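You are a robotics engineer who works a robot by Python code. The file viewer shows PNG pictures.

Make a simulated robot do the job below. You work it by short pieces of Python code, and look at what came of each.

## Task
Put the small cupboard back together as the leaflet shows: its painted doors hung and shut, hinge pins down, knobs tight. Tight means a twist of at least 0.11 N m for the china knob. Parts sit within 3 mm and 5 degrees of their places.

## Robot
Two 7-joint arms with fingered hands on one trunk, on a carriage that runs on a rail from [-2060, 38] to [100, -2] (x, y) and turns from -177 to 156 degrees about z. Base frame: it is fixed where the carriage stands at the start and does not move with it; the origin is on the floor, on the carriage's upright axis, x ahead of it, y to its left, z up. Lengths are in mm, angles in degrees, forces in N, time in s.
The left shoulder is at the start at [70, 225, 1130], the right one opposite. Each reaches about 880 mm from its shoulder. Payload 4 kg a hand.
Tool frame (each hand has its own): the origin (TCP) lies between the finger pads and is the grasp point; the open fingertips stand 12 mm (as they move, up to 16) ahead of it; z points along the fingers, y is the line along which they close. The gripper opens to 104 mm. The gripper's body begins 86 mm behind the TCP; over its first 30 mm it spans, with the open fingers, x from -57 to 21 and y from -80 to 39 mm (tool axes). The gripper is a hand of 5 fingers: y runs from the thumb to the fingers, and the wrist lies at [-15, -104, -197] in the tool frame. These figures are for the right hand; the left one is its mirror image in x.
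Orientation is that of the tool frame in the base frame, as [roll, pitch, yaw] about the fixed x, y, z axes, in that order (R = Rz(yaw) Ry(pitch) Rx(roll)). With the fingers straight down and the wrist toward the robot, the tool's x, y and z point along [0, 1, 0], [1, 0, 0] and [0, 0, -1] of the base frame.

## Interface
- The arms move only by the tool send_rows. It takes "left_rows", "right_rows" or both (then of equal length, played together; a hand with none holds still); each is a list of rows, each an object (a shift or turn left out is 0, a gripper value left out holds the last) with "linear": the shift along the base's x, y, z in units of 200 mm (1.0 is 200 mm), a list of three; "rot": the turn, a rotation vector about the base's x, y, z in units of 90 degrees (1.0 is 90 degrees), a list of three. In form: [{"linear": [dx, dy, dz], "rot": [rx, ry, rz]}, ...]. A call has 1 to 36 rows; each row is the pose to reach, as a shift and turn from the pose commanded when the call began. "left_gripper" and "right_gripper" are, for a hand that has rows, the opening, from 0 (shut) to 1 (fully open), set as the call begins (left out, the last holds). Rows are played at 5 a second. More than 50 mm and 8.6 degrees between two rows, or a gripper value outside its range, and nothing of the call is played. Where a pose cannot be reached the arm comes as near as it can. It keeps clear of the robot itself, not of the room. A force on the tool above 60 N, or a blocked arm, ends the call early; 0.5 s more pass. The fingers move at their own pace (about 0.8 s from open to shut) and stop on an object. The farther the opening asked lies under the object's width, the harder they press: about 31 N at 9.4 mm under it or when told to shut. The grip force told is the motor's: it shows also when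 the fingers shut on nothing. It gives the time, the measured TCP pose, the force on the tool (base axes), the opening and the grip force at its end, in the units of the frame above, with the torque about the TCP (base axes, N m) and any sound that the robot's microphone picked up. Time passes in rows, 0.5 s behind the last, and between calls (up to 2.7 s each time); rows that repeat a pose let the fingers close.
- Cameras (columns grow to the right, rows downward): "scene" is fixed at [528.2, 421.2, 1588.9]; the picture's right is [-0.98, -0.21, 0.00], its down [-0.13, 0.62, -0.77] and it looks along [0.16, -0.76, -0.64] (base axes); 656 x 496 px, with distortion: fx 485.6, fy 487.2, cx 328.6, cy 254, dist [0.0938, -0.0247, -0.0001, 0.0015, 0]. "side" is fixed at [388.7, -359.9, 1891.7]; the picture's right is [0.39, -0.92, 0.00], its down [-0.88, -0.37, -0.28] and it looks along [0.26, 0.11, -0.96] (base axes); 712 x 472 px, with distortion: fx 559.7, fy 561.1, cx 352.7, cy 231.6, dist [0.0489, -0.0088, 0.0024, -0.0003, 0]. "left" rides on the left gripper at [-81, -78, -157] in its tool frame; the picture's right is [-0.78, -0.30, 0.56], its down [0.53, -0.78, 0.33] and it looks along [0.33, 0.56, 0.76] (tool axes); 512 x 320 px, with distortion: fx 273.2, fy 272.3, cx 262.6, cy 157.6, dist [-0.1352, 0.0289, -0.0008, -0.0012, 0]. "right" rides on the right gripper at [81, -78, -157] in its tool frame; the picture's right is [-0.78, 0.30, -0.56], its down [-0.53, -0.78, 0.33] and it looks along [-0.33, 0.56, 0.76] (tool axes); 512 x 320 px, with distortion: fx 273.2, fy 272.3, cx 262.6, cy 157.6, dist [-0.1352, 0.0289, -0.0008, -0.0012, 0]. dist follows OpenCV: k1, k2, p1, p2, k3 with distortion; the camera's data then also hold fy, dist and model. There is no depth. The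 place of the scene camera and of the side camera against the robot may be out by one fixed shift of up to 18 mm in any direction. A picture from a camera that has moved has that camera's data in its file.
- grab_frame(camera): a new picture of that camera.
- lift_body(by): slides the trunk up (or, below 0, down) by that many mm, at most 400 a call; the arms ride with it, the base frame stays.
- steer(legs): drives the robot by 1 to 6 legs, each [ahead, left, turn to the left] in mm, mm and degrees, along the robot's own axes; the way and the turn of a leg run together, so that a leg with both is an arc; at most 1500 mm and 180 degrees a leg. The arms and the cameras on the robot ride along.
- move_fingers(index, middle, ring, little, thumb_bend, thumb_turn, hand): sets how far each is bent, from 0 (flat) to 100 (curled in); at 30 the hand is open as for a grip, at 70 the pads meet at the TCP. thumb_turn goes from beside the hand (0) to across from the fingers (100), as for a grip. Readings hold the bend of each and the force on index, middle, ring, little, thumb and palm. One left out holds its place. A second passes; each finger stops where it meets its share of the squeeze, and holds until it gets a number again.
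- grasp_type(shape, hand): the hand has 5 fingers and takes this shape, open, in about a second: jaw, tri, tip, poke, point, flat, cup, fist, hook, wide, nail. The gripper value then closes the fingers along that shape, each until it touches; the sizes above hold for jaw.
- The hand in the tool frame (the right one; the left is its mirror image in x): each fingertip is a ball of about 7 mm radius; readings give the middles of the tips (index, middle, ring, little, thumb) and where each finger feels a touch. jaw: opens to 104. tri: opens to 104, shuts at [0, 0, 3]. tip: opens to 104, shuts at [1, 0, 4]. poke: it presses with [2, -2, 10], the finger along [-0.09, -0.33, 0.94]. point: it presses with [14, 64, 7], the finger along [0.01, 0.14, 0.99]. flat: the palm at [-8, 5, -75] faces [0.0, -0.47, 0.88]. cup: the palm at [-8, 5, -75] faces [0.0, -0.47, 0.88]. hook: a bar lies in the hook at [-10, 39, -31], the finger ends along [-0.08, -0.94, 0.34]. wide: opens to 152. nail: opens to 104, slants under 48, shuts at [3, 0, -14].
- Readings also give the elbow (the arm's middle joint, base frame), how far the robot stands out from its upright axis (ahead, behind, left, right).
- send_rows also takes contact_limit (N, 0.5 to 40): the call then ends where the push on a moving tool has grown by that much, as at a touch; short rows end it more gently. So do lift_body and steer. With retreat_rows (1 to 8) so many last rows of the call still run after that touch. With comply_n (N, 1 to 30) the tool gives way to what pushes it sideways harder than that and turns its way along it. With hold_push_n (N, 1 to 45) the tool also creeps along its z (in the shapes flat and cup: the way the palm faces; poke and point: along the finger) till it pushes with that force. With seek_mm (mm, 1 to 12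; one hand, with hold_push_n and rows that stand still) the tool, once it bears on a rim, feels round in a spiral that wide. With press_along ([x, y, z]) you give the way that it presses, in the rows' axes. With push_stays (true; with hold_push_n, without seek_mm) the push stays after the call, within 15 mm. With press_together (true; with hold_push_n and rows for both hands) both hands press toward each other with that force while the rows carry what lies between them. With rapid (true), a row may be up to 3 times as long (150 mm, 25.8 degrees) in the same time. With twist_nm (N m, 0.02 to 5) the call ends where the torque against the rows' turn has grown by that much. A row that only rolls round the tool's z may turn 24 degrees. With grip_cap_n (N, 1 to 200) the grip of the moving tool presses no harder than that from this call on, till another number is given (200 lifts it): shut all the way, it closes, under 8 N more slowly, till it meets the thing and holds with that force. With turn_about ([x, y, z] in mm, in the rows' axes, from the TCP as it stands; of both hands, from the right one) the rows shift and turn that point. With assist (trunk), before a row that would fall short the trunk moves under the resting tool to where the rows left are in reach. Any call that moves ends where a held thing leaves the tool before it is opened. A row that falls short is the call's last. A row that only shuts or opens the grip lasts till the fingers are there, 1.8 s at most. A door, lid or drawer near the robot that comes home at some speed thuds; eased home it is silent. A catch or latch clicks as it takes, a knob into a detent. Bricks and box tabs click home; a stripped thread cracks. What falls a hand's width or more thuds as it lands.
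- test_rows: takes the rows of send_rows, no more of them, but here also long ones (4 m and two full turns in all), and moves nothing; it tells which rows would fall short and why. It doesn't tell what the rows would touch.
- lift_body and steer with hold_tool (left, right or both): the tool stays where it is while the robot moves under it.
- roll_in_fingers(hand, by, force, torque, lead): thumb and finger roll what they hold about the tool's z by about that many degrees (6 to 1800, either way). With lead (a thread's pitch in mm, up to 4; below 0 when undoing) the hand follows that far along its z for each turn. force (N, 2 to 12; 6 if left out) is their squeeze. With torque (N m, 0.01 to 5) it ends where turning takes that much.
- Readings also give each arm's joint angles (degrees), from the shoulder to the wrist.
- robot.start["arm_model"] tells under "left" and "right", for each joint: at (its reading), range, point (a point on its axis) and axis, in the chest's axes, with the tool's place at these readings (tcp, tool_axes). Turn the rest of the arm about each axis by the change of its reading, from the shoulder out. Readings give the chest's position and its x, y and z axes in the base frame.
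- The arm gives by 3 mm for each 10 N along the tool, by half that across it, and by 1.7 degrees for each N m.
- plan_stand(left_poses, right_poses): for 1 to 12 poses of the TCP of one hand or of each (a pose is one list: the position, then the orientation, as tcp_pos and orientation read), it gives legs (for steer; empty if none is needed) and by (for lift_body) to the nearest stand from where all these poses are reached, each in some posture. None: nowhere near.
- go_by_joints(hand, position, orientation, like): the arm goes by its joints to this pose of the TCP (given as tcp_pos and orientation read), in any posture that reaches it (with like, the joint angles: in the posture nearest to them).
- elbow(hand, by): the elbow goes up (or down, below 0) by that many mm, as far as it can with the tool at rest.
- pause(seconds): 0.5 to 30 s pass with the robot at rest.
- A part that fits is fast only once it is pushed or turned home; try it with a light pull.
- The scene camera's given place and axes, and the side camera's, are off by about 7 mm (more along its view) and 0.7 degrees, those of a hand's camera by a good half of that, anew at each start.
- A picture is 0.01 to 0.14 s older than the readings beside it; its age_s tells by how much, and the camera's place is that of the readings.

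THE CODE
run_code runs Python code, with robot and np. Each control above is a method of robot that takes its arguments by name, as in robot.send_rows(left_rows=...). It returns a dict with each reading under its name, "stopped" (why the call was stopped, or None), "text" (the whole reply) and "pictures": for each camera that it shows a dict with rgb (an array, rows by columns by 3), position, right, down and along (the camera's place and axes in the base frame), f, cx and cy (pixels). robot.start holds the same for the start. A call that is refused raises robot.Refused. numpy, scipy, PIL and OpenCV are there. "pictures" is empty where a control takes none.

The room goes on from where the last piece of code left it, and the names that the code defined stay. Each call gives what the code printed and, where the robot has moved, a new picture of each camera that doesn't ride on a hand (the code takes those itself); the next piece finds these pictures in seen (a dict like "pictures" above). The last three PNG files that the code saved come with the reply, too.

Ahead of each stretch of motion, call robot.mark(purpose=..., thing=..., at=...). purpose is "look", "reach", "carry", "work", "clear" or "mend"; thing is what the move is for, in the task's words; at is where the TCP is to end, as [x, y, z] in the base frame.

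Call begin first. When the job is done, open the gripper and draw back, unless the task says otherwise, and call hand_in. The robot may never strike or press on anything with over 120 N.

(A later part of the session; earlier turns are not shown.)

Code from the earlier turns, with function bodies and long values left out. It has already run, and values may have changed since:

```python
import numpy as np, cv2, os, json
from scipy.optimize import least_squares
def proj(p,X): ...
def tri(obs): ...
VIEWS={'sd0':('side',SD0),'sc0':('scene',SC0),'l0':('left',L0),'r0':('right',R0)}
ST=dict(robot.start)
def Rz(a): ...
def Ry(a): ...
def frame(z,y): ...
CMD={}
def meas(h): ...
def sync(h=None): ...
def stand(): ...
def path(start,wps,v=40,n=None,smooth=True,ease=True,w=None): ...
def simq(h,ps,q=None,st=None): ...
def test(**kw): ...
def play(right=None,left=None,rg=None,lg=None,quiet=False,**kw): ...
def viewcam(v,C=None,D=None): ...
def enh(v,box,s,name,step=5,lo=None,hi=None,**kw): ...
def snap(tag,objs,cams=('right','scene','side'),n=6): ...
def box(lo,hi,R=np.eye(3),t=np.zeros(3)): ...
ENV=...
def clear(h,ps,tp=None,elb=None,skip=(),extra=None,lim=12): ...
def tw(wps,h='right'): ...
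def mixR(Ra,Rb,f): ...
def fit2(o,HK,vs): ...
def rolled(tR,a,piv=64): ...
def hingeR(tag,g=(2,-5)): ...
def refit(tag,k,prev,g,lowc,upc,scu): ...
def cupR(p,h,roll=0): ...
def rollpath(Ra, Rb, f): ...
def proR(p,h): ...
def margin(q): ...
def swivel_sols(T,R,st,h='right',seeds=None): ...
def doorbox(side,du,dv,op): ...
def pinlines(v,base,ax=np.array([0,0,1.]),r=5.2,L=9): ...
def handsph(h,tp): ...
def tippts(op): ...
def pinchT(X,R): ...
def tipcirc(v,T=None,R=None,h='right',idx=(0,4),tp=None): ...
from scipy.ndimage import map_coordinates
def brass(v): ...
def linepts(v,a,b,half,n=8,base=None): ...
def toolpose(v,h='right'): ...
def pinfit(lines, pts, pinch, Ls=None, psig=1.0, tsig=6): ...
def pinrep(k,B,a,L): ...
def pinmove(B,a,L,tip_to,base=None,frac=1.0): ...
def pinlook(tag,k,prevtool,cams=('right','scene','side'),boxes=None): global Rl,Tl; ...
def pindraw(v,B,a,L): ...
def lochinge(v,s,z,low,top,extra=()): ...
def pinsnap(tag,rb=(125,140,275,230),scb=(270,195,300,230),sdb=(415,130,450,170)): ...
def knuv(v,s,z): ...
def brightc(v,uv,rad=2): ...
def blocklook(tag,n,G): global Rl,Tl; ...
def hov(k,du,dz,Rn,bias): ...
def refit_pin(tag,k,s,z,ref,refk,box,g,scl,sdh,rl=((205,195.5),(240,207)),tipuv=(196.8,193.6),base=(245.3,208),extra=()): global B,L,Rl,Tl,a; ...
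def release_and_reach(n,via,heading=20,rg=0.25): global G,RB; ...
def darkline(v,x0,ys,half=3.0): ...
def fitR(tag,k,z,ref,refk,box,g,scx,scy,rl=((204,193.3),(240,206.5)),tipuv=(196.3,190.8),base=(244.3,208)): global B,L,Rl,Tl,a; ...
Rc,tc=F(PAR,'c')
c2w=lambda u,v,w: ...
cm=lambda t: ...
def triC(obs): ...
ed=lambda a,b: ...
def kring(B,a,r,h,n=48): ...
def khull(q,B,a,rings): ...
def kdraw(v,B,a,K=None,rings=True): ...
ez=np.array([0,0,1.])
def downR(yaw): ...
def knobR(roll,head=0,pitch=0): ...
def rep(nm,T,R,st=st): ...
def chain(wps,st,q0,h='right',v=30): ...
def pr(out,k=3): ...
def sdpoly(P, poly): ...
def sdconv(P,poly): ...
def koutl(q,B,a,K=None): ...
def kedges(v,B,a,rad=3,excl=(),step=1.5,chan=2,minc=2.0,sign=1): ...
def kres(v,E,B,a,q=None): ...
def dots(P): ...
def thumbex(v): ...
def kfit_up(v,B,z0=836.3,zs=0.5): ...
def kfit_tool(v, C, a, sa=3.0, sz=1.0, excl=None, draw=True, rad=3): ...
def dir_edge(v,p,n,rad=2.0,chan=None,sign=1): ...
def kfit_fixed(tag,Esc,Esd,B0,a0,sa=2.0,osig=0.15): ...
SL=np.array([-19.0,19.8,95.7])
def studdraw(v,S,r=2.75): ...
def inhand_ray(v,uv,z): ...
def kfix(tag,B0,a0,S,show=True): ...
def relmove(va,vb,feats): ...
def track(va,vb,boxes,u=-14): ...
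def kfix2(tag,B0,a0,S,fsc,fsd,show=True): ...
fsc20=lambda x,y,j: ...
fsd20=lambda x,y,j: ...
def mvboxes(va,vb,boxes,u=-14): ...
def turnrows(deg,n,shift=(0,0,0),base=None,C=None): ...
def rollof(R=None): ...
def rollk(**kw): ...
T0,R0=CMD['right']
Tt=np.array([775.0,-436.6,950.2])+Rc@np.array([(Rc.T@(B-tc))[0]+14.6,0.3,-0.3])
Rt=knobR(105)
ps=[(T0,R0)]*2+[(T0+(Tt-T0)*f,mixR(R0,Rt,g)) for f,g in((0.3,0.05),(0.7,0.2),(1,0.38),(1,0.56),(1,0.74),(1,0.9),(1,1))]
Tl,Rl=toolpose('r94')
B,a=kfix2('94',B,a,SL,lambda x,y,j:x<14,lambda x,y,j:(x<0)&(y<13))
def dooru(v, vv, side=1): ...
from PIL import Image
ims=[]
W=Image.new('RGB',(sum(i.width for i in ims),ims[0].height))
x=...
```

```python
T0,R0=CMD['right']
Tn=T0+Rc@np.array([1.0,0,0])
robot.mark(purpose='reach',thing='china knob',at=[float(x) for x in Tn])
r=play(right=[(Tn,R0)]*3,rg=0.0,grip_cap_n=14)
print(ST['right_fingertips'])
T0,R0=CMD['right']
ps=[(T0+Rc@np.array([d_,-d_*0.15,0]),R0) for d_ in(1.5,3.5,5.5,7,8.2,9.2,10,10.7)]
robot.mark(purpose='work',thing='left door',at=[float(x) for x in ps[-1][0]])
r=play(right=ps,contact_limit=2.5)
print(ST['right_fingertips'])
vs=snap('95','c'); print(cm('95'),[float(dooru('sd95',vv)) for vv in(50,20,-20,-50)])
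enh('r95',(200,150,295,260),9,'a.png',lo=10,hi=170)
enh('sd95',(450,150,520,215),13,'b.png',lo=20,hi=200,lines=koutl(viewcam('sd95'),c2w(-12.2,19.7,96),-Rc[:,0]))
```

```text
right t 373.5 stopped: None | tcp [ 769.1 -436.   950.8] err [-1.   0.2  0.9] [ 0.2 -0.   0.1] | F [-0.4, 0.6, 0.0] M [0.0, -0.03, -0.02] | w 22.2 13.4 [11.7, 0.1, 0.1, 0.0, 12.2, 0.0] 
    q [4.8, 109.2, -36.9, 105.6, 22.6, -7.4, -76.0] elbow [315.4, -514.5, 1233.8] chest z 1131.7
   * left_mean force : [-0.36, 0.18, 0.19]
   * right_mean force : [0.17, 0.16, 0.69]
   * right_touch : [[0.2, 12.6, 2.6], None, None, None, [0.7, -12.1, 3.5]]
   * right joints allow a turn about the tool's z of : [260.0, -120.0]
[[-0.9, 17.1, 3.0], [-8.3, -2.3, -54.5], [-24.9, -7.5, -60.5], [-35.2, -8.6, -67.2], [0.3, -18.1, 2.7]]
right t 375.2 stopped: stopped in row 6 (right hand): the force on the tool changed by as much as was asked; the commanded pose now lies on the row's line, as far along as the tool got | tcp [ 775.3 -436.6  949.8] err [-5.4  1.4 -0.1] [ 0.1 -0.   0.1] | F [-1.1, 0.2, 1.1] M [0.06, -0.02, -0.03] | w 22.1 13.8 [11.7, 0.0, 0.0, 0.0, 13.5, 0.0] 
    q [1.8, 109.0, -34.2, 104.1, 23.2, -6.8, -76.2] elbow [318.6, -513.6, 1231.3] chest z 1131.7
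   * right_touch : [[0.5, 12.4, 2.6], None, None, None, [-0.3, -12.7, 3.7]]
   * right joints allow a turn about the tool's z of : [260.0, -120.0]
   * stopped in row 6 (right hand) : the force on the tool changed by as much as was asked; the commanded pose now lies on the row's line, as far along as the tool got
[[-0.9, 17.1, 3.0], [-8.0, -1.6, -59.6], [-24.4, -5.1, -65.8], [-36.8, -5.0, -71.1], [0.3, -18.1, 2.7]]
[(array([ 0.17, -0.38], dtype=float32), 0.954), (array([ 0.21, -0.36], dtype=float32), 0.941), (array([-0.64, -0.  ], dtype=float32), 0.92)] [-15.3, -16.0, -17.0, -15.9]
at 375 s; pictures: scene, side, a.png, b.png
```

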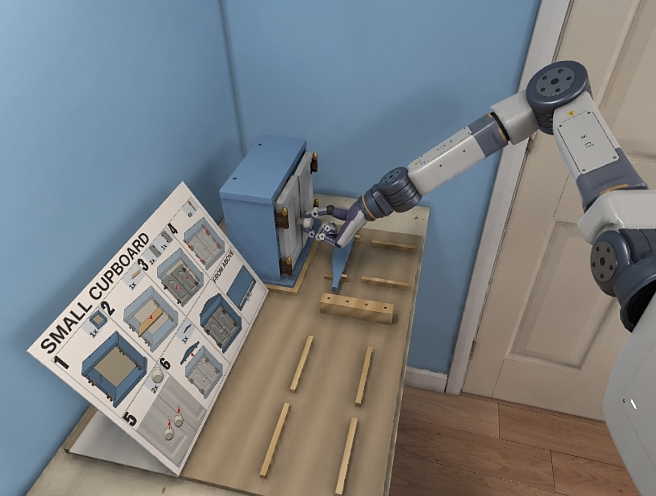

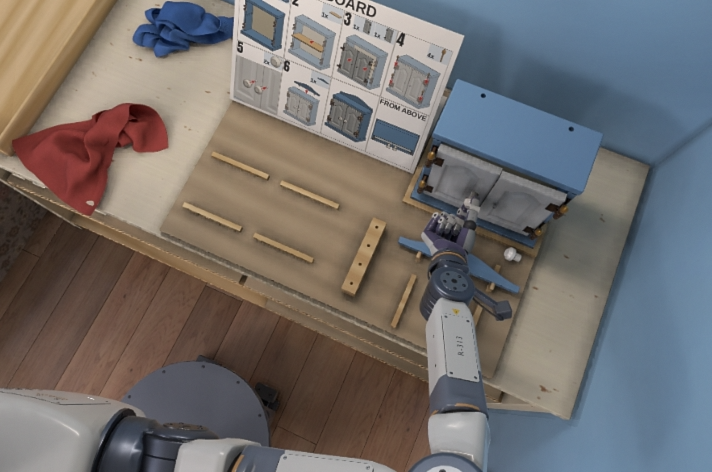

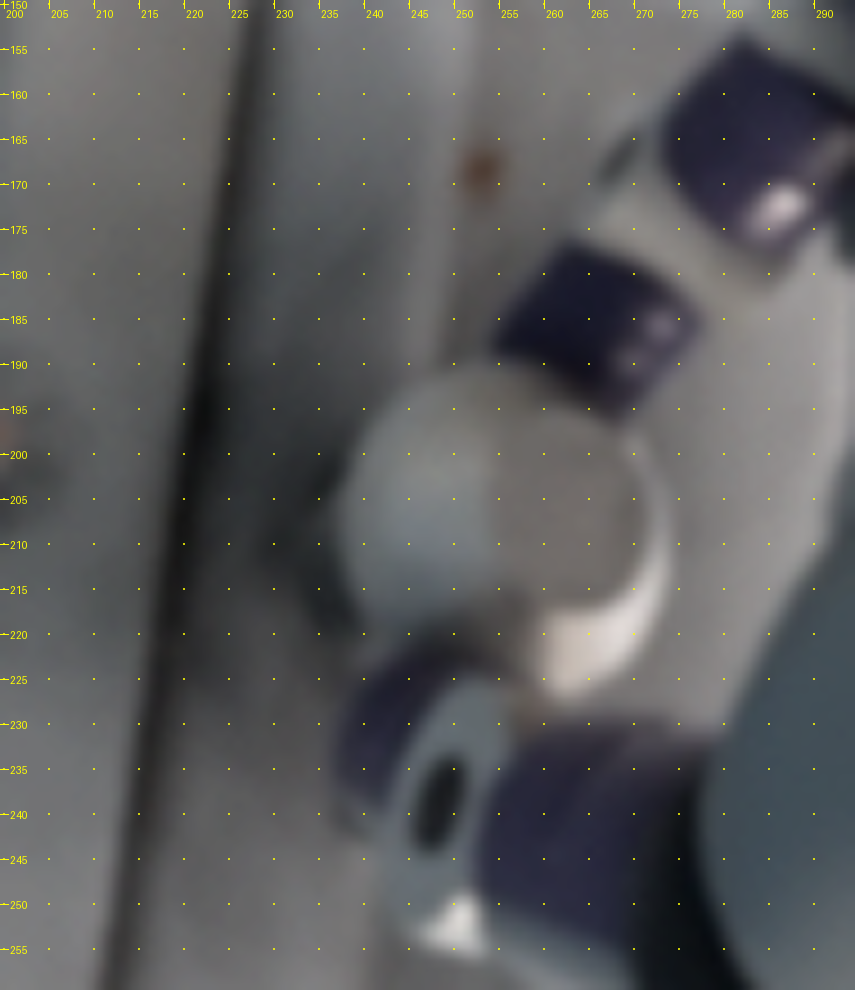

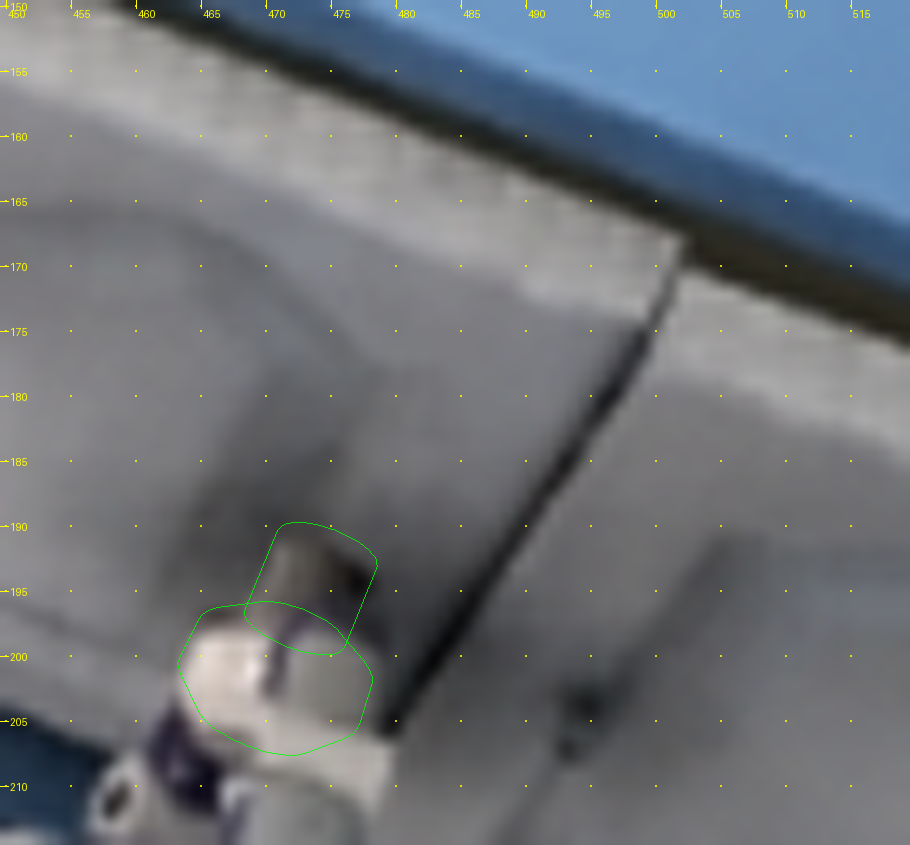

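```python
Ck=np.array([0.2,0.0,3.5])
ps=turnrows(36,12,(0,0,0.5))
robot.mark(purpose='work',thing='china knob',at=[float(x) for x in ps[-1][0]])
r=play(right=ps,twist_nm=0.15)
print(ST['right_fingertips'],'roll',rollof())
vs=snap('96','c'); print(cm('96'),[float(dooru('sd96',vv)) for vv in(50,20,-20,-50)])
enh('r96',(200,150,295,260),9,'a.png',lo=10,hi=170)
```

```text
right t 377.3 stopped: stopped in row 7 (right hand): the torque grew by the amount asked; the commanded pose is now the measured one | tcp [ 775.3 -438.5  950. ] err [ 0.  -1.8 -0.4] [-19.5   0.3  -0.2] | F [0.3, 0.7, 0.0] M [-0.18, 0.02, 0.01] | w 22.1 13.5 [14.7, 0.0, 0.0, 0.0, 14.5, 0.0] 
    q [10.5, 106.1, -42.2, 99.8, 26.9, 6.3, -70.5] elbow [307.0, -522.8, 1214.9] chest z 1131.7
   * right_touch : [[0.5, 13.0, 3.3], None, None, None, [-2.5, -12.0, 2.0]]
   * right joints allow a turn about the tool's z of : [250.0, -140.0]
   * stopped in row 7 (right hand) : the torque grew by the amount asked; the commanded pose is now the measured one
[[0.9, 17.2, 3.2], [-8.0, -1.6, -59.6], [-25.6, -4.5, -66.3], [-36.8, -5.0, -71.1], [-5.2, -17.4, 2.6]] roll 121.59998244960306
[(array([ 0.17, -0.37], dtype=float32), 0.954), (array([ 0.22, -0.35], dtype=float32), 0.929), (array([-0.64,  0.01], dtype=float32), 0.932)] [-16.0, -16.2, -17.9, -16.0]
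at 377 s; pictures: scene, side, a.png
```

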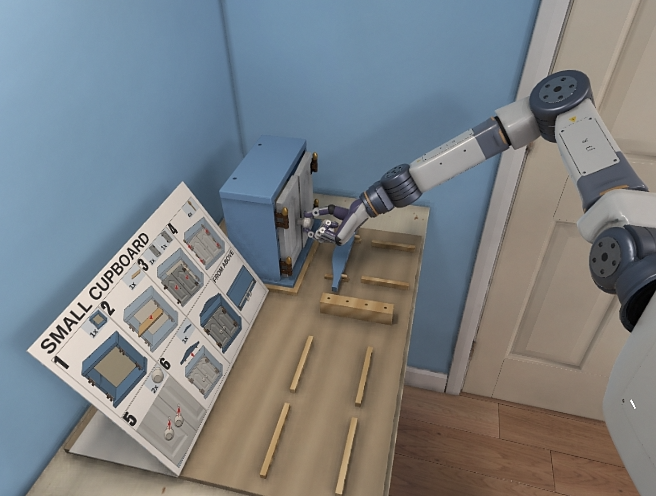

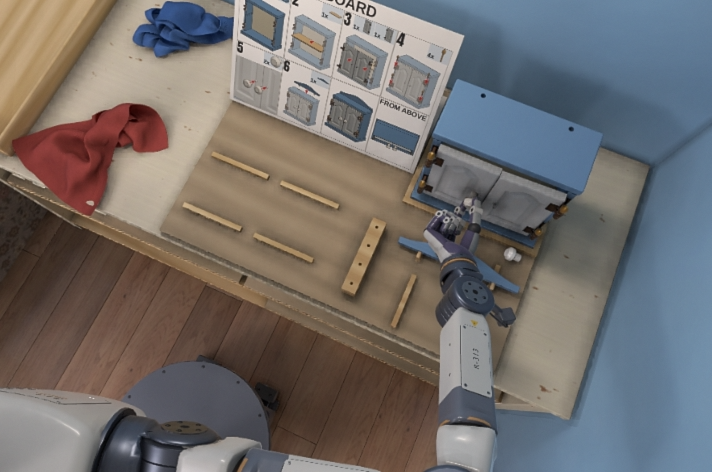

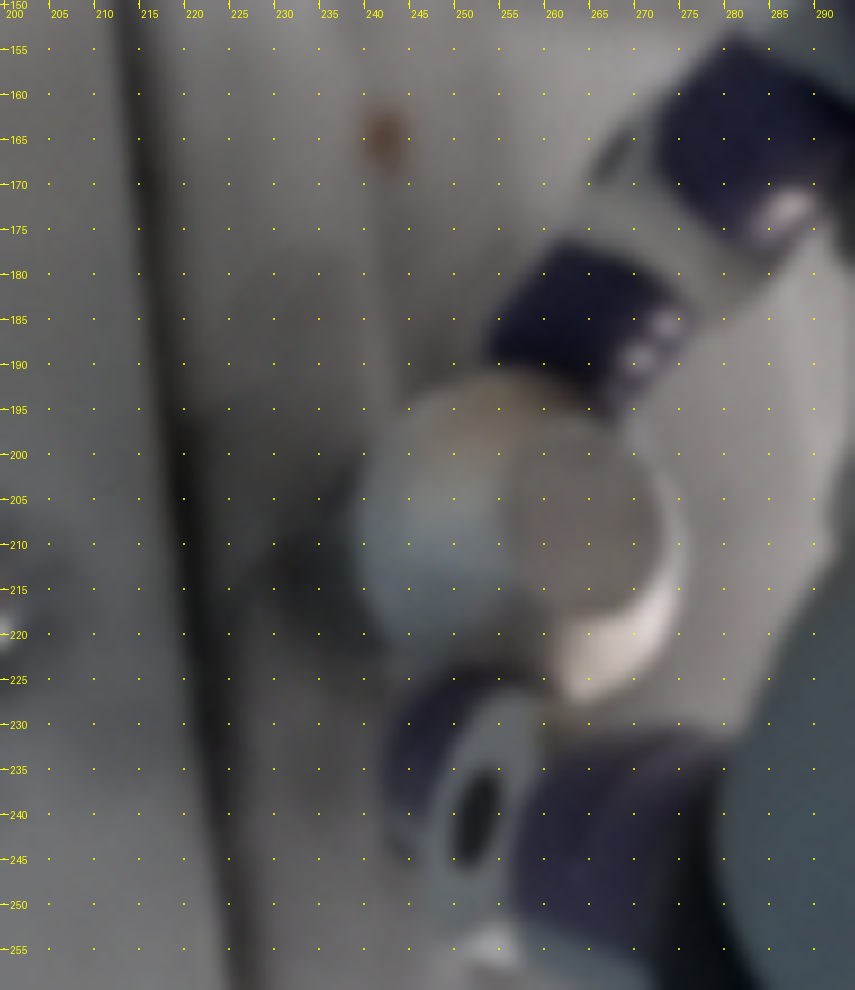

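```python
X,res=tri([(viewcam('sd80'),np.array([510,253.8])),(viewcam('sc81'),np.array([328.8,229.6]))]); print(X,res)
def lying(x): # band centre x,y,z, heading of mouth, tilt down
    h,t=np.radians(x[3:5]); m=np.array([np.cos(t)*np.cos(h),np.cos(t)*np.sin(h),-np.sin(t)]); return x[:3]+19.8*m,-m
def kfit_lying(vs,x,zs=0.6,excl={},minc=12,rad=1.5):
    for it in range(3):
        E={v:kedges(v,*lying(x),rad=rad if it==0 else rad*0.6,step=0.8 if v[0]=='s' else 1.5,chan=2,minc=minc if v[0]=='s' else 2,excl=excl.get(v,())) for v in vs}
        s=least_squares(lambda y: np.r_[np.concatenate([(kres(v,E[v],*lying(y))-y[5+i])/0.3 for i,v in enumerate(vs)]),(y[2]-849)/zs,y[5:]/0.25],np.r_[x[:5],np.zeros(len(vs))],loss='soft_l1'); x=s.x
    print(x.round(2),np.sqrt(np.diag(np.linalg.inv(s.jac.T@s.jac))).round(2)); return x,E
xf,E=kfit_lying(['sd80','sc81'],np.r_[X,-98,8],zs=2)
Bf,af=lying(xf)
enh('sd80',(485,235,535,295),16,'a.png',lo=10,hi=230,lines=koutl(viewcam('sd80'),Bf,af)+dots(E['sd80']))
enh('sc81',(315,215,350,250),24,'b.png',lo=10,hi=240,lines=koutl(viewcam('sc81'),Bf,af)+dots(E['sc81']))
for nm,a_,b_ in [('batten end',(497.6,265.3),(340,236))]: print(nm,tri([(viewcam('sd80'),np.array(a_)),(viewcam('sc81'),np.array(b_,float))]))
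print('frame corner',tri([(viewcam('sd80'),np.array([535,255.8])),(viewcam('sc81'),np.array([326.3,219.5]))]))
enh('r76',(60,0,420,140),3,'c.png',lo=0,hi=140,step=10)
```

```text
[ 749.31967041 -548.30417859  851.74249787] [array([ 0.1, -0.1]), array([0.1, 0. ])]
[ 749.13 -547.88  852.52  -87.42   20.36   -0.06   -0.41] [0.21 0.19 0.51 1.11 2.05 0.05 0.08]
batten end (array([ 718.54497118, -534.23170604,  847.53147919]), [array([-0.2,  0.5]), array([-0.4, -0.2])])
frame corner (array([ 765.99353723, -594.25429758,  848.07748102]), [array([ 0.2, -0.3]), array([0.2, 0.1])])
at 377 s; pictures: a.png, b.png, c.png
```

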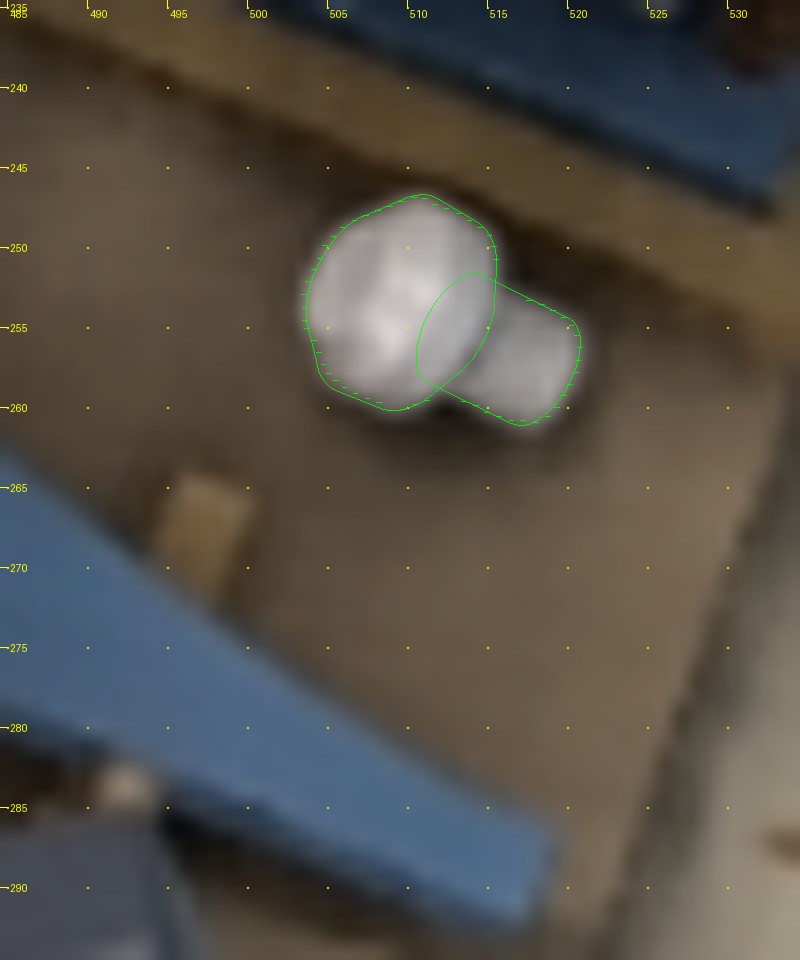

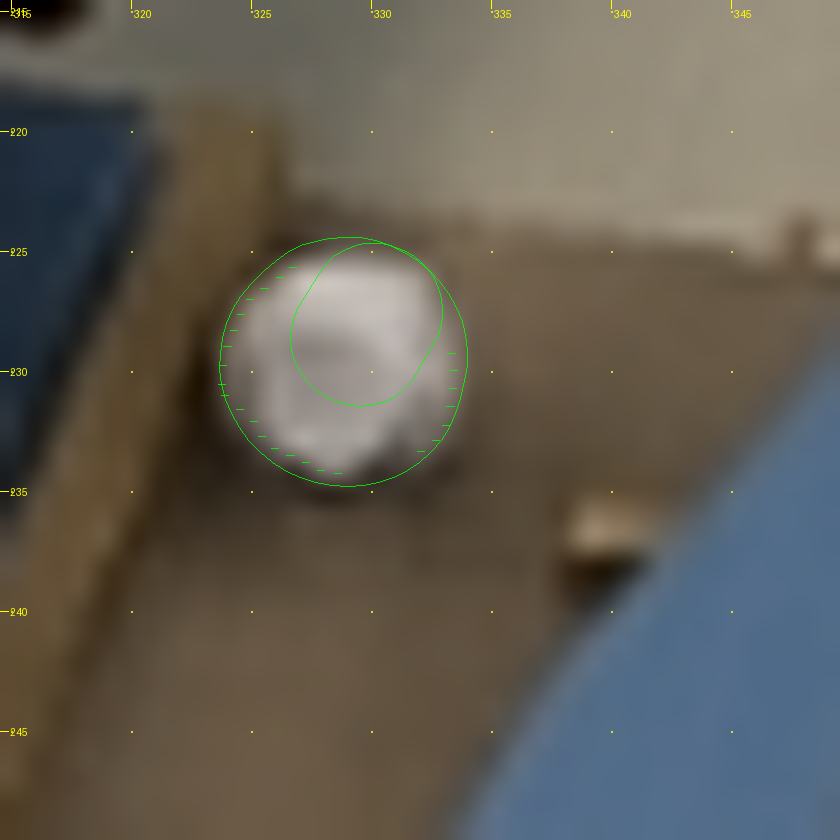

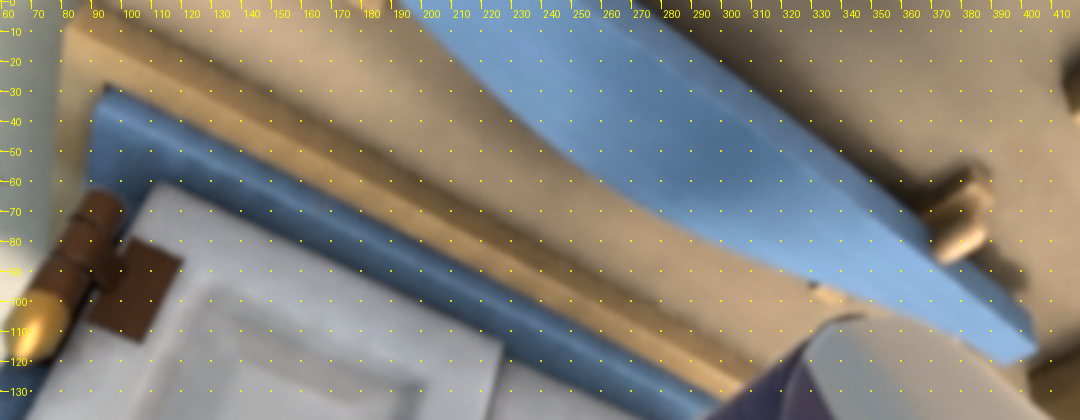

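```python
enh('sd81',(390,225,530,305),9,'a.png',lo=10,hi=200)
enh('sc80',(320,215,370,300),11,'b.png',lo=10,hi=200)
print([v for v in VIEWS if v.startswith('sc')][:12])
enh('sc73',(320,215,370,300),11,'b.png',lo=10,hi=200)
enh('r84',(365,40,445,150),9,'c.png',lo=0,hi=140)
```

```text
['sc0', 'sc5', 'sc6', 'sc7', 'sc8', 'sc9', 'sc10', 'sc12', 'sc2', 'sc16', 'sc17', 'sc18']
at 377 s; pictures: a.png, b.png, c.png
```

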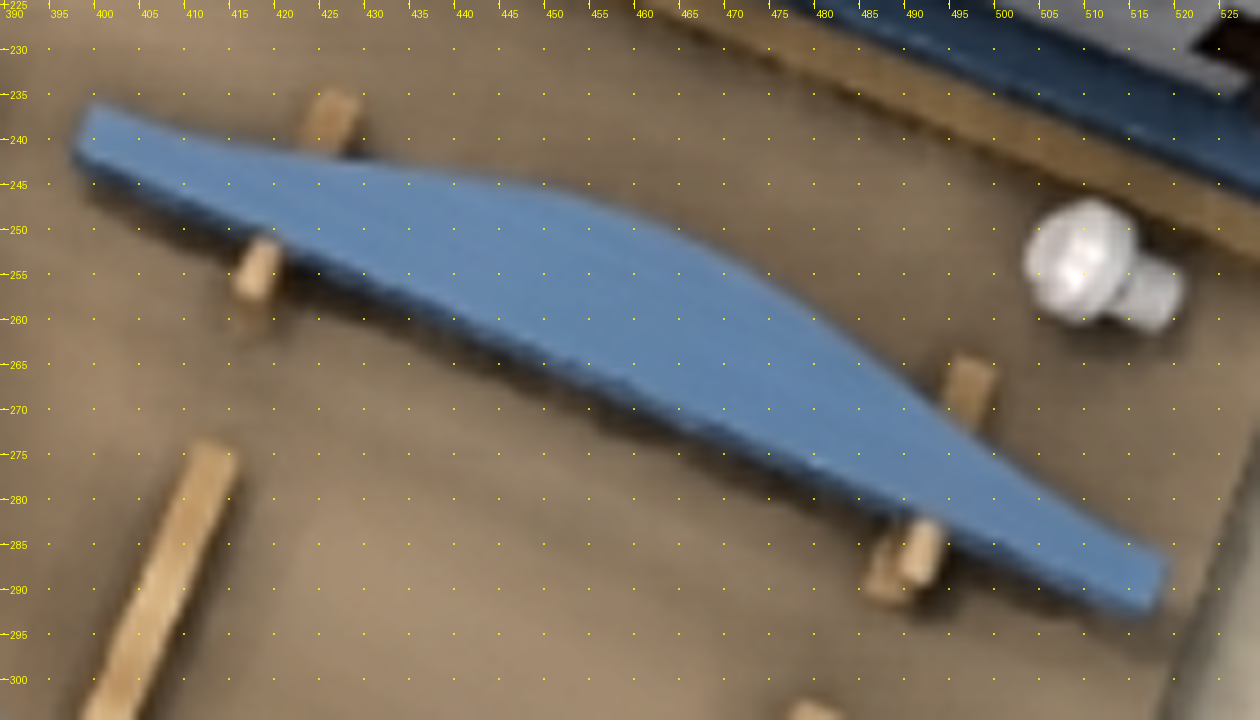

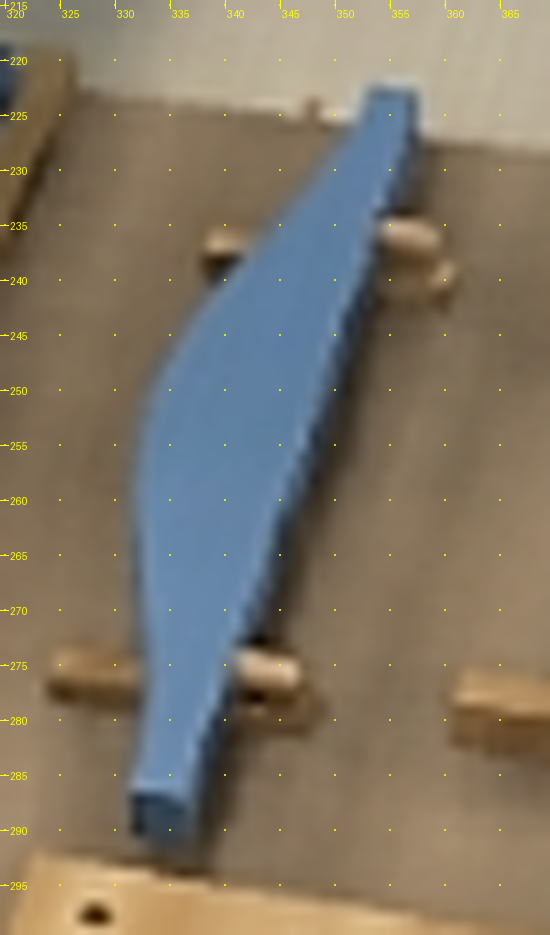

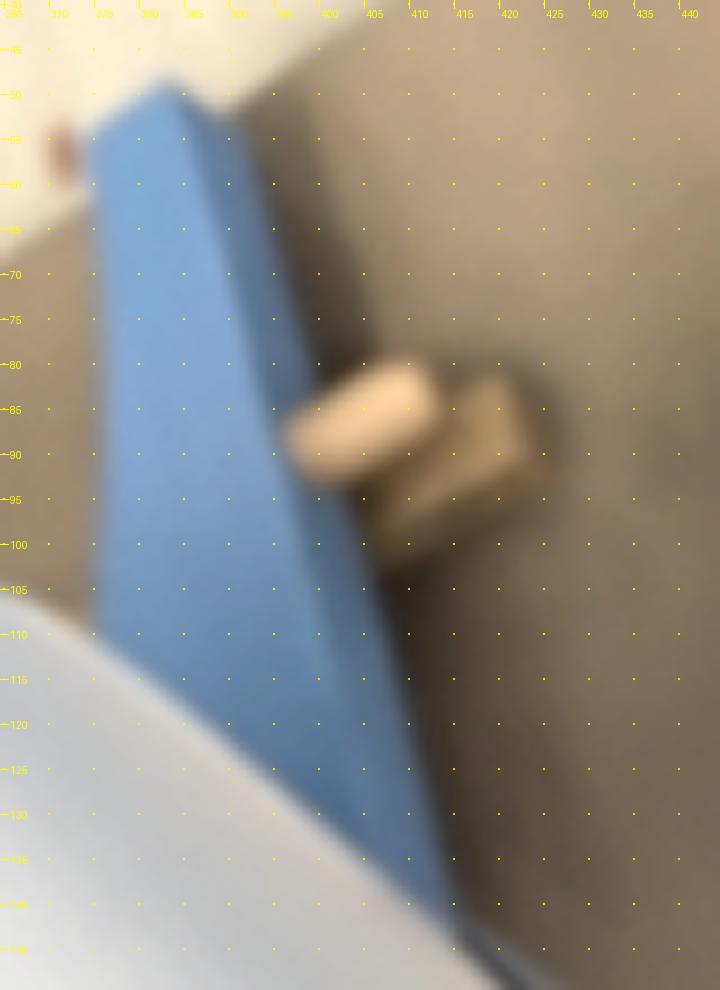

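```python
qs,qc=viewcam('sd81'),viewcam('sc73')
for nm,a_,b_ in [('L far',(399.8,235.5),(331.5,286.3)),('L near',(397.6,241.0),(336.7,287.3)),('R far',(519.8,286.8),(352.8,222.2)),('R near',(517.6,292.6),(357.6,223)),('dowL tip',(417.5,257.2),(346.5,275.7)),('dowR tip',(491.3,289),(359.2,236.3)),('dowL root',(419.3,251.8),(341.2,274.8)),('dowR root',(492.8,283),(354.2,235.3)),('batL far',(427.2,235),(324.2,274.8)),('batR near',(487.8,290.5),(360.6,239.2))]:
    X,res=tri([(qs,np.array(a_)),(qc,np.array(b_))]); print(nm,X.round(1),res)
g=VIEWS['sd81'][1]['rgb'].astype(float); bl=g[...,2]-g[...,0]
prof=[]
for y in np.arange(-345,-580,-10.):
    xs=np.arange(670,740,0.1); P=proj(qs,np.c_[xs,np.full(len(xs),y),np.full(len(xs),860.)]); val=map_coordinates(g[...,2],[P[:,1],P[:,0]],order=3); vb=map_coordinates(bl,[P[:,1],P[:,0]],order=1); d=np.gradient(val)
    i=np.where(vb>30)[0]; lo=i[0]-25+d[i[0]-25:i[0]+35].argmax(); hi=i[-1]-25+d[i[-1]-25:i[-1]+25].argmin(); prof.append((y,xs[lo],xs[hi]))
prof=np.array(prof); print(np.c_[prof,prof[:,2]-prof[:,1]].round(1))
```

```text
L far [ 697.4 -340.   858.8] [array([-0.1,  0.3]), array([-0.3, -0.1])]
L near [ 685.8 -340.1  858.1] [array([-0.1,  0.3]), array([-0.3, -0.1])]
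R far [ 694.  -584.2  857.6] [array([ 0.1, -0.2]), array([0.2, 0.1])]
R near [ 681.7 -583.8  857.3] [array([ 0.1, -0.1]), array([0.1, 0. ])]
dowL tip [ 672.7 -387.1  852.7] [array([-0.1,  0.1]), array([-0.1, -0. ])]
dowR tip [ 669.8 -537.3  851.8] [array([-0.1,  0.2]), array([-0.1, -0. ])]
dowL root [ 684.3 -386.5  853.5] [array([ 0.1, -0.1]), array([0.1, 0. ])]
dowR root [ 681.7 -536.   853.8] [array([ 0. , -0.1]), array([0.1, 0. ])]
batL far [ 724.6 -388.8  843.8] [array([ 0., -0.]), array([0., 0.])]
batR near [ 665.5 -532.9  846.8] [array([-0.1,  0.3]), array([-0.2, -0.1])]
[[-345.   685.   697.4   12.4]
 [-355.   684.9  697.6   12.7]
 [-365.   685.   698.8   13.8]
 [-375.   684.6  701.2   16.6]
 [-385.   685.7  703.7   18. ]
 [-395.   684.2  706.2   22. ]
 [-405.   684.5  708.5   24. ]
 [-415.   684.   711.3   27.3]
 [-425.   684.2  714.    29.8]
 [-435.   680.2  716.5   36.3]
 [-445.   683.8  718.2   34.4]
 [-455.   679.9  718.7   38.8]
 [-465.   679.6  718.7   39.1]
 [-475.   679.9  717.9   38. ]
 [-485.   682.9  716.2   33.3]
 [-495.   682.4  714.3   31.9]
 [-505.   682.5  711.3   28.8]
 [-515.   682.2  708.2   26. ]
 [-525.   682.4  705.2   22.8]
 [-535.   683.1  701.7   18.6]
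 [-545.   681.9  699.1   17.2]
 [-555.   681.4  696.7   15.3]
 [-565.   677.5  694.3   16.8]
 [-575.   681.   693.2   12.2]]
at 377 s; pictures: none, as the robot has not moved
```

```python
CR0=np.array([683.4,-462.0,853.0]); RCR=Rz(-0.95)
crh=lambda s: 12+23.3*np.cos(np.pi*np.clip(np.abs(s),0,122)/244)**2
for k in('crest','dow1','dow2','kf','studL'): ENV.pop(k,None)
for i,s0 in enumerate(np.arange(-122,122,20.34)):
    ENV[f'crest{i}']=box((0,s0,-6),(float(max(crh(s0),crh(s0+20.34))),s0+20.34,6),RCR,CR0)
ENV['dow1']=box((-13,71,-4),(0,79,4),RCR,CR0); ENV['dow2']=box((-13,-79,-4),(0,-71,4),RCR,CR0)
ENV['cb1']=box((665,-395,836),(725,-382,847.5)); ENV['cb2']=box((664,-540,836),(720,-527,847.5))
ENV['ledge']=box((-30.2,-128,-20),(0,128,0),Rc,tc); ENV['frame']=box((-42.6,-140,-20),(0,140,-7.5),Rc,tc)
ENV['knobL']=box((-42,6.7,83),(-12,32.7,109),Rc,tc)
for k in('h1hz1','h1hz2','h-1hz1','h-1hz2'):
    R_,c_,h_=ENV[k]
    if h_[2]<20: ENV[k]=(R_,c_+[0,0,8],h_+[0,0,8])
Cf=np.array([749.1,-547.9,850.6]); mf=-lying(np.r_[Cf,-87.4,19])[1]
def nookR(off,f):
    # closing axis square to the knob's axis, far finger raised by f; tool z off the knob's axis by off
    e=np.cross(ez,mf); e/=np.linalg.norm(e); n=np.cross(mf,e); n*=np.sign(n[2])
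    y=e*np.cos(np.radians(f))+n*np.sin(np.radians(f)); R=frame(mf,y); return R@Ry(off)
for off in(25,30,35,45):
  for f in(15,19):
    R=nookR(off,f); T=Cf-R@np.array([0.3,-0.5,3.7])
    print(off,f,'z',R[:,2].round(2),'open',clear('right',[(T,R)],tp=tippts(32),lim=9),'\n      shut',clear('right',[(T,R)],tp=tippts(25.6),lim=5))
R=nookR(33,18); T=Cf-R@np.array([0.3,-0.5,3.7]); rep('nook',T,R,stand()); print((tippts(25.6)[[0,4]]@R.T+T).round(1))
```

```text
25 15 z [ 0.14 -0.72 -0.68] open {'board': (2.4, 'th', 0), 'ledge': (0.5, 'idx', 0), 'doorRs': (1.7, 'idx', 0), 'crest2': (3.6, 'th', 0), 'crest3': (-1.7, 'th', 0), 'crest4': (5.2, 'th', 0), 'cb2': (-2.1, 'th', 0), 'frame': (1.7, 'idx', 0)} 
      shut {'board': (3.2, 'th', 0), 'ledge': (2.6, 'idx', 0), 'doorRs': (3.1, 'idx', 0), 'crest3': (0.5, 'th', 0), 'cb2': (0.5, 'th', 0), 'frame': (0.9, 'idx', 0)}
25 19 z [ 0.17 -0.72 -0.67] open {'board': (1.0, 'th', 0), 'ledge': (1.3, 'idx', 0), 'doorRs': (3.5, 'idx', 0), 'crest2': (3.1, 'th', 0), 'crest3': (-2.7, 'th', 0), 'crest4': (2.8, 'th', 0), 'crest10': (7.2, 'cam', 0), 'crest11': (7.3, 'cam', 0), 'dow1': (8.7, 'cam', 0), 'cb2': (-2.8, 'th', 0), 'frame': (3.2, 'idx', 0)} 
      shut {'board': (2.0, 'th', 0), 'ledge': (4.0, 'idx', 0), 'doorRs': (4.9, 'idx', 0), 'crest2': (4.8, 'th', 0), 'crest3': (-0.8, 'th', 0), 'crest4': (3.2, 'th', 0), 'cb2': (0.0, 'th', 0), 'frame': (2.2, 'idx', 0)}
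30 15 z [ 0.16 -0.66 -0.74] open {'board': (2.4, 'th', 0), 'ledge': (0.5, 'idx', 0), 'doorRs': (2.5, 'idx', 0), 'crest2': (3.8, 'th', 0), 'crest3': (-0.6, 'th', 0), 'cb2': (-1.9, 'th', 0), 'frame': (1.7, 'idx', 0)} 
      shut {'board': (3.2, 'th', 0), 'ledge': (3.1, 'idx', 0), 'doorRs': (3.9, 'idx', 0), 'crest3': (1.4, 'th', 0), 'cb2': (0.7, 'th', 0), 'frame': (0.9, 'idx', 0)}
30 19 z [ 0.19 -0.66 -0.73] open {'board': (1.0, 'th', 0), 'ledge': (1.3, 'idx', 0), 'doorRs': (4.6, 'idx', 0), 'crest2': (2.7, 'th', 0), 'crest3': (-2.2, 'th', 0), 'crest4': (6.7, 'th', 0), 'cb2': (-2.8, 'th', 0), 'frame': (3.2, 'idx', 0)} 
      shut {'board': (2.0, 'th', 0), 'ledge': (4.0, 'idx', 0), 'crest2': (4.7, 'th', 0), 'crest3': (-0.1, 'th', 0), 'cb2': (0.1, 'th', 0), 'frame': (2.2, 'idx', 0)}
35 15 z [ 0.18 -0.59 -0.79] open {'board': (2.4, 'th', 0), 'ledge': (0.4, 'idx', 0), 'doorRs': (3.2, 'idx', 0), 'crest2': (4.1, 'th', 0), 'crest3': (1.1, 'th', 0), 'cb2': (-1.5, 'th', 0), 'frame': (1.7, 'idx', 0)} 
      shut {'board': (3.2, 'th', 0), 'ledge': (3.5, 'idx', 0), 'doorRs': (4.6, 'idx', 0), 'crest3': (2.7, 'th', 0), 'cb2': (1.0, 'th', 0), 'frame': (0.9, 'idx', 0)}
35 19 z [ 0.21 -0.59 -0.78] open {'board': (1.0, 'th', 0), 'ledge': (1.3, 'idx', 0), 'doorRs': (5.5, 'idx', 0), 'crest2': (2.7, 'th', 0), 'crest3': (-0.9, 'th', 0), 'cb2': (-2.6, 'th', 0), 'frame': (3.2, 'idx', 0)} 
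      shut {'board': (2.0, 'th', 0), 'ledge': (4.0, 'idx', 0), 'crest2': (4.9, 'th', 0), 'crest3': (0.9, 'th', 0), 'cb2': (0.1, 'th', 0), 'frame': (2.2, 'idx', 0)}
45 15 z [ 0.2  -0.44 -0.88] open {'board': (2.4, 'th', 0), 'ledge': (0.4, 'idx', 0), 'doorRs': (4.5, 'idx', 0), 'crest2': (5.1, 'th', 0), 'crest3': (5.1, 'th', 0), 'cb2': (-0.6, 'th', 0), 'frame': (1.7, 'idx', 0)} 
      shut {'board': (3.2, 'th', 0), 'ledge': (3.5, 'idx', 0), 'cb2': (1.6, 'th', 0), 'frame': (0.9, 'idx', 0)}
45 19 z [ 0.25 -0.44 -0.86] open {'board': (1.0, 'th', 0), 'ledge': (1.3, 'idx', 0), 'doorRs': (7.3, 'idx', 0), 'crest2': (3.1, 'th', 0), 'crest3': (3.0, 'th', 0), 'cb2': (-2.0, 'th', 0), 'frame': (3.2, 'idx', 0)} 
      shut {'board': (2.0, 'th', 0), 'ledge': (4.0, 'idx', 0), 'crest3': (4.3, 'th', 0), 'cb2': (0.5, 'th', 0), 'frame': (2.2, 'idx', 0)}
nook [(48, [-11, 68, 6, 96, 7, -56, 36], [298, -512, 1006]), (48, [-11, 68, 6, 96, 7, -56, 35], [298, -511, 1005])]
[[ 768.4 -549.2  856.9]
 [ 730.6 -546.9  845.3]]
at 377 s; pictures: none, as the robot has not moved
```

```python
def mdir(h,t=19): return -lying(np.r_[0,0,0,h,t])[1]
def axR(h,pitch,t=10):
    # closing axis from mouth (thumb) to top (index), tilted by t
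    y=-mdir(h,t); e=np.cross(y,ez); e/=np.linalg.norm(e); n=np.cross(e,y); n*=np.sign(n[2])
    return frame(e*np.cos(np.radians(pitch))-n*np.sin(np.radians(pitch)),y)
st=stand()
Ca=Cf+mf*5.8   # middle of the axis
for pitch in(45,55,65):
    R=axR(-87.4,pitch); T=Ca-R@np.array([0.3,-0.5,3.7])
    print(pitch,R[:,2].round(2),clear('right',[(T,R)],tp=tippts(38),lim=15)); rep('  ',T,R,st)
print((tippts(28)[[0,4]]@R.T+T).round(1),Cf+19.8*mf,Cf-8.2*mf)
for P in([570,-450],[595,-460],[560,-470]):
  for h in(-15,-30,-45):
    C=np.r_[P,850.3]; R=proR(19,h); T=C-R@np.array([0.3,-0.5,3.7]); S=swivel_sols(T,R,st)
    R2=axR(h,70); T2=C+mdir(h)*5.8-R2@np.array([0.3,-0.5,3.7]); S2=swivel_sols(T2,R2,st)
    print(P,h,'head',clear('right',[(T,R)],tp=tippts(36),lim=10),[(round(m),q.round().astype(int).tolist()) for m,q,e in S[:1]],'\n     set',clear('right',[(T2,R2)],tp=tippts(38),lim=10),[(round(m),q.round().astype(int).tolist()) for m,q,e in S2[:1]])
```

```text
45 [ 0.7   0.15 -0.7 ] {'board': (1.6, 'th', 0), 'wallR': (14.4, 'cuff', 0), 'crest3': (11.7, 'idx', 0), 'frame': (8.6, 'th', 0)}
   [(27, [28, 66, -1, 31, -62, 88, 34], [380, -484, 1018]), (25, [28, 65, 4, 31, 113, -90, -145], [382, -480, 1013])]
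55 [ 0.57  0.17 -0.81] {'board': (1.6, 'th', 0), 'wallR': (12.1, 'cuff', 0), 'h-1hz2': (14.4, 'lit', 0), 'frame': (8.6, 'th', 0)}
   []
65 [ 0.42  0.18 -0.89] {'board': (1.6, 'th', 0), 'wallR': (10.9, 'cuff', 0), 'h-1hz2': (4.7, 'lit', 0), 'frame': (8.5, 'th', 0)}
   []
[[ 748.6 -532.3  852.7]
 [ 750.5 -573.6  845.5]] [ 749.94925265 -566.60199556  844.15375054] [ 748.74828931 -540.15472911  853.26965887]
[570, -450] -15 head {'board': (7.6, 'idx', 0), 'bat1': (-1.3, 'idx', 0)} [(29, [-27, 13, 62, 115, 94, -65, -137])] 
     set {'board': (1.3, 'th', 0)} [(8, [-58, 122, -4, 61, -18, 100, -13])]
[570, -450] -30 head {'board': (7.6, 'idx', 0), 'bat1': (-2.0, 'idx', 0)} [(20, [-45, 19, 50, 124, 82, -30, -117])] 
     set {'board': (1.3, 'th', 0)} [(14, [-52, 117, -6, 63, -13, 97, -3])]
[570, -450] -45 head {'board': (7.6, 'idx', 0), 'bat1': (-2.0, 'idx', 0)} [(13, [-33, 7, 47, 131, 45, -35, -93])] 
     set {'board': (1.3, 'th', 0)} [(24, [-41, 112, -13, 67, -9, 91, 8])]
[595, -460] -15 head {'board': (7.6, 'idx', 0), 'bat1': (2.2, 'idx', 0)} [(32, [-25, 17, 60, 112, 93, -63, -136])] 
     set {'board': (1.3, 'th', 0)} [(1, [97, 70, -129, 50, -45, 114, 0])]
[595, -460] -30 head {'board': (7.6, 'idx', 0), 'bat1': (-0.4, 'idx', 0)} [(23, [-39, 21, 50, 121, 79, -33, -116])] 
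     set {'board': (1.3, 'th', 0)} [(3, [-63, 120, -2, 53, -8, 102, -6])]
[595, -460] -45 head {'board': (7.6, 'idx', 0), 'bat1': (-0.4, 'idx', 0)} [(17, [-29, 11, 46, 127, 43, -36, -91])] 
     set {'board': (1.3, 'th', 0)} [(12, [-54, 114, -5, 58, -5, 96, 6])]
[560, -470] -15 head {'board': (7.6, 'idx', 0)} [(31, [-26, 13, 66, 113, 95, -69, -139])] 
     set {'board': (1.3, 'th', 0)} [(9, [-57, 121, -5, 60, -19, 101, -16])]
[560, -470] -30 head {'board': (7.6, 'idx', 0), 'bat1': (5.0, 'idx', 0)} [(22, [-39, 14, 56, 122, 86, -40, -124])] 
     set {'board': (1.3, 'th', 0)} [(14, [-52, 115, -8, 61, -14, 99, -5])]
[560, -470] -45 head {'board': (7.6, 'idx', 0), 'bat1': (3.1, 'idx', 0)} [(15, [-45, 17, 46, 129, 40, -24, -77])] 
     set {'board': (1.3, 'th', 0)} [(21, [-39, 110, -15, 65, -11, 94, 7])]
at 377 s; pictures: none, as the robot has not moved
```

```python
RN=nookR(45,15); e_=RN[:,1]; up_=np.cross(mf,e_); up_*=np.sign(up_[2])
PN=Cf+up_*2.0+mf*0.5-e_*0.7
TN=PN-RN@np.array([0.3,-0.3,3.7])
print(clear('right',[(TN,RN)],tp=tippts(31),lim=9),(tippts(31)[[0,4]]@RN.T+TN).round(1))
T0,R0=CMD['right']
ps1=[(T0,R0@Rz(-3)),(T0,R0@Rz(-3))]+[(T0+Rc@np.array([d_,0,0]),R0@Rz(-2)) for d_ in(-5,-16,-30)]
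Rm2=cupR(35,-5,195)
wp=[(T0+[-52,-15,0],mixR(R0,Rm2,0.5)),(TN-RN[:,2]*75+[-18,0,0],mixR(Rm2,RN,0.6)),(TN-RN[:,2]*48,RN),(TN-RN[:,2]*24,RN)]
ps2=path(ps1[-1],wp,v=30,w=8.2)
o=simq('right',ps1+ps2); pr(o,4)
print(len(ps2),clear('right',ps2,tp=tippts(31),elb=[x[2][3] for x in o[5:]],lim=15)); test(right=ps1+ps2)
```

```text
{'board': (4.0, 'th', 0), 'ledge': (2.5, 'idx', 0), 'doorRs': (6.0, 'idx', 0), 'crest2': (5.3, 'th', 0), 'crest3': (6.6, 'th', 0), 'cb2': (0.7, 'th', 0), 'frame': (3.0, 'idx', 0)} [[ 770.  -550.1  858. ]
 [ 726.4 -548.3  847. ]]
   0 [7, 107, -39, 101, 25, 3, -70] 0.0 [310, -522, 1218]
   4 [24, 108, -55, 106, 26, 3, -73] 0.0 [281, -529, 1217]
   8 [18, 112, -53, 104, 38, 15, -56] 0.0 [280, -521, 1244]
   12 [22, 113, -59, 104, 53, 19, -42] 0.0 [270, -523, 1243]
   16 [52, 109, -79, 106, 103, 5, -71] 0.0 [237, -539, 1191]
   20 [19, 112, -57, 105, 145, 18, -74] 0.0 [277, -522, 1242]
   24 [-42, 146, -36, 101, 163, 31, -17] 2.5 [461, -348, 1326]
   26 [-48, 146, -35, 97, 163, 31, -13] 0.0 [479, -345, 1304]
22 {'doorRs': (11.1, 'idx', 21), 'crest2': (11.1, 'th', 21), 'crest3': (12.4, 'th', 21), 'cb2': (13.5, 'th', 21)}
every row is in reach
right fingertips at the last pose, as now bent (base frame): [[759.0, -538.0, 878.0], [727.0, -518.0, 931.0], [721.0, -530.0, 944.0], [716.0, -539.0, 953.0], [725.0, -541.0, 873.0]]
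at 377 s; pictures: scene, side
```

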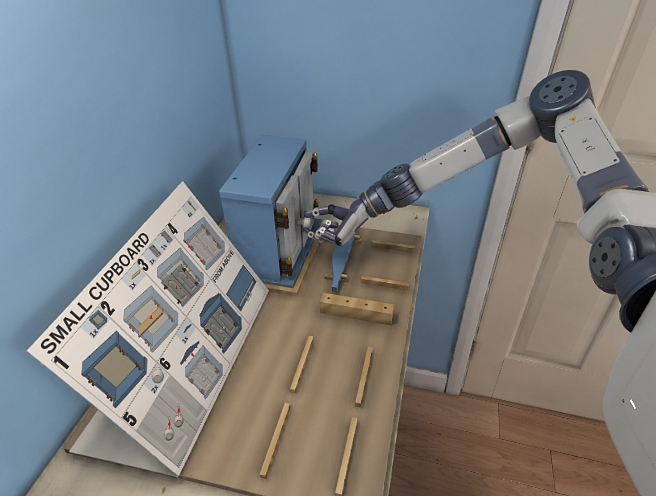

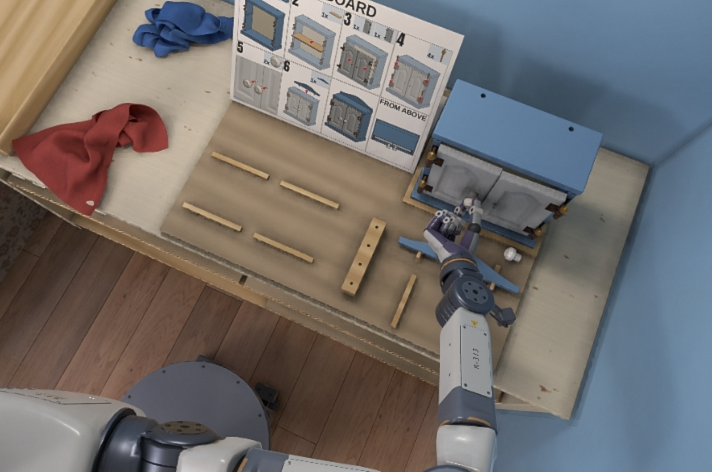

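```python
wp=[(T0+[-48,-25,-3],mixR(R0,RN,0.3)),(TN-RN[:,2]*72+[-18,0,0],mixR(R0,RN,0.78)),(TN-RN[:,2]*46,RN),(TN-RN[:,2]*24,RN)]
ps2=path(ps1[-1],wp,v=30,w=8.2)
o=simq('right',ps1+ps2); pr(o,3)
print(len(ps2),clear('right',ps2,tp=tippts(31),elb=[x[2][3] for x in o[5:]],lim=20)); print(tw(ps1+ps2))
```

```text
0 [7, 107, -39, 101, 25, 3, -70] 0.0 [310, -522, 1218]
   3 [17, 107, -48, 103, 26, 4, -72] 0.0 [294, -526, 1217]
   6 [42, 106, -69, 108, 30, -1, -71] 0.0 [263, -537, 1192]
   9 [83, 106, -102, 111, 25, -11, -53] 0.0 [234, -545, 1136]
   12 [101, 108, -116, 114, 16, -21, -28] 0.0 [225, -544, 1106]
   15 [106, 107, -120, 114, 13, -30, -5] 0.0 [229, -543, 1098]
   18 [106, 105, -119, 112, 16, -38, 15] 0.0 [242, -543, 1103]
   21 [102, 101, -115, 107, 23, -45, 33] 0.0 [266, -541, 1114]
   24 [96, 95, -112, 98, 30, -45, 47] 0.0 [299, -536, 1123]
   25 [94, 94, -111, 97, 29, -43, 49] 0.0 [302, -535, 1124]
21 {'knobL': (16.1, 'idx', 0), 'doorRs': (11.1, 'idx', 20), 'crest2': (11.1, 'th', 20), 'crest3': (12.4, 'th', 20), 'crest1': (17.1, 'th', 20), 'cb2': (13.5, 'th', 20)}
every row is in reach
at 377 s; pictures: scene, side
```

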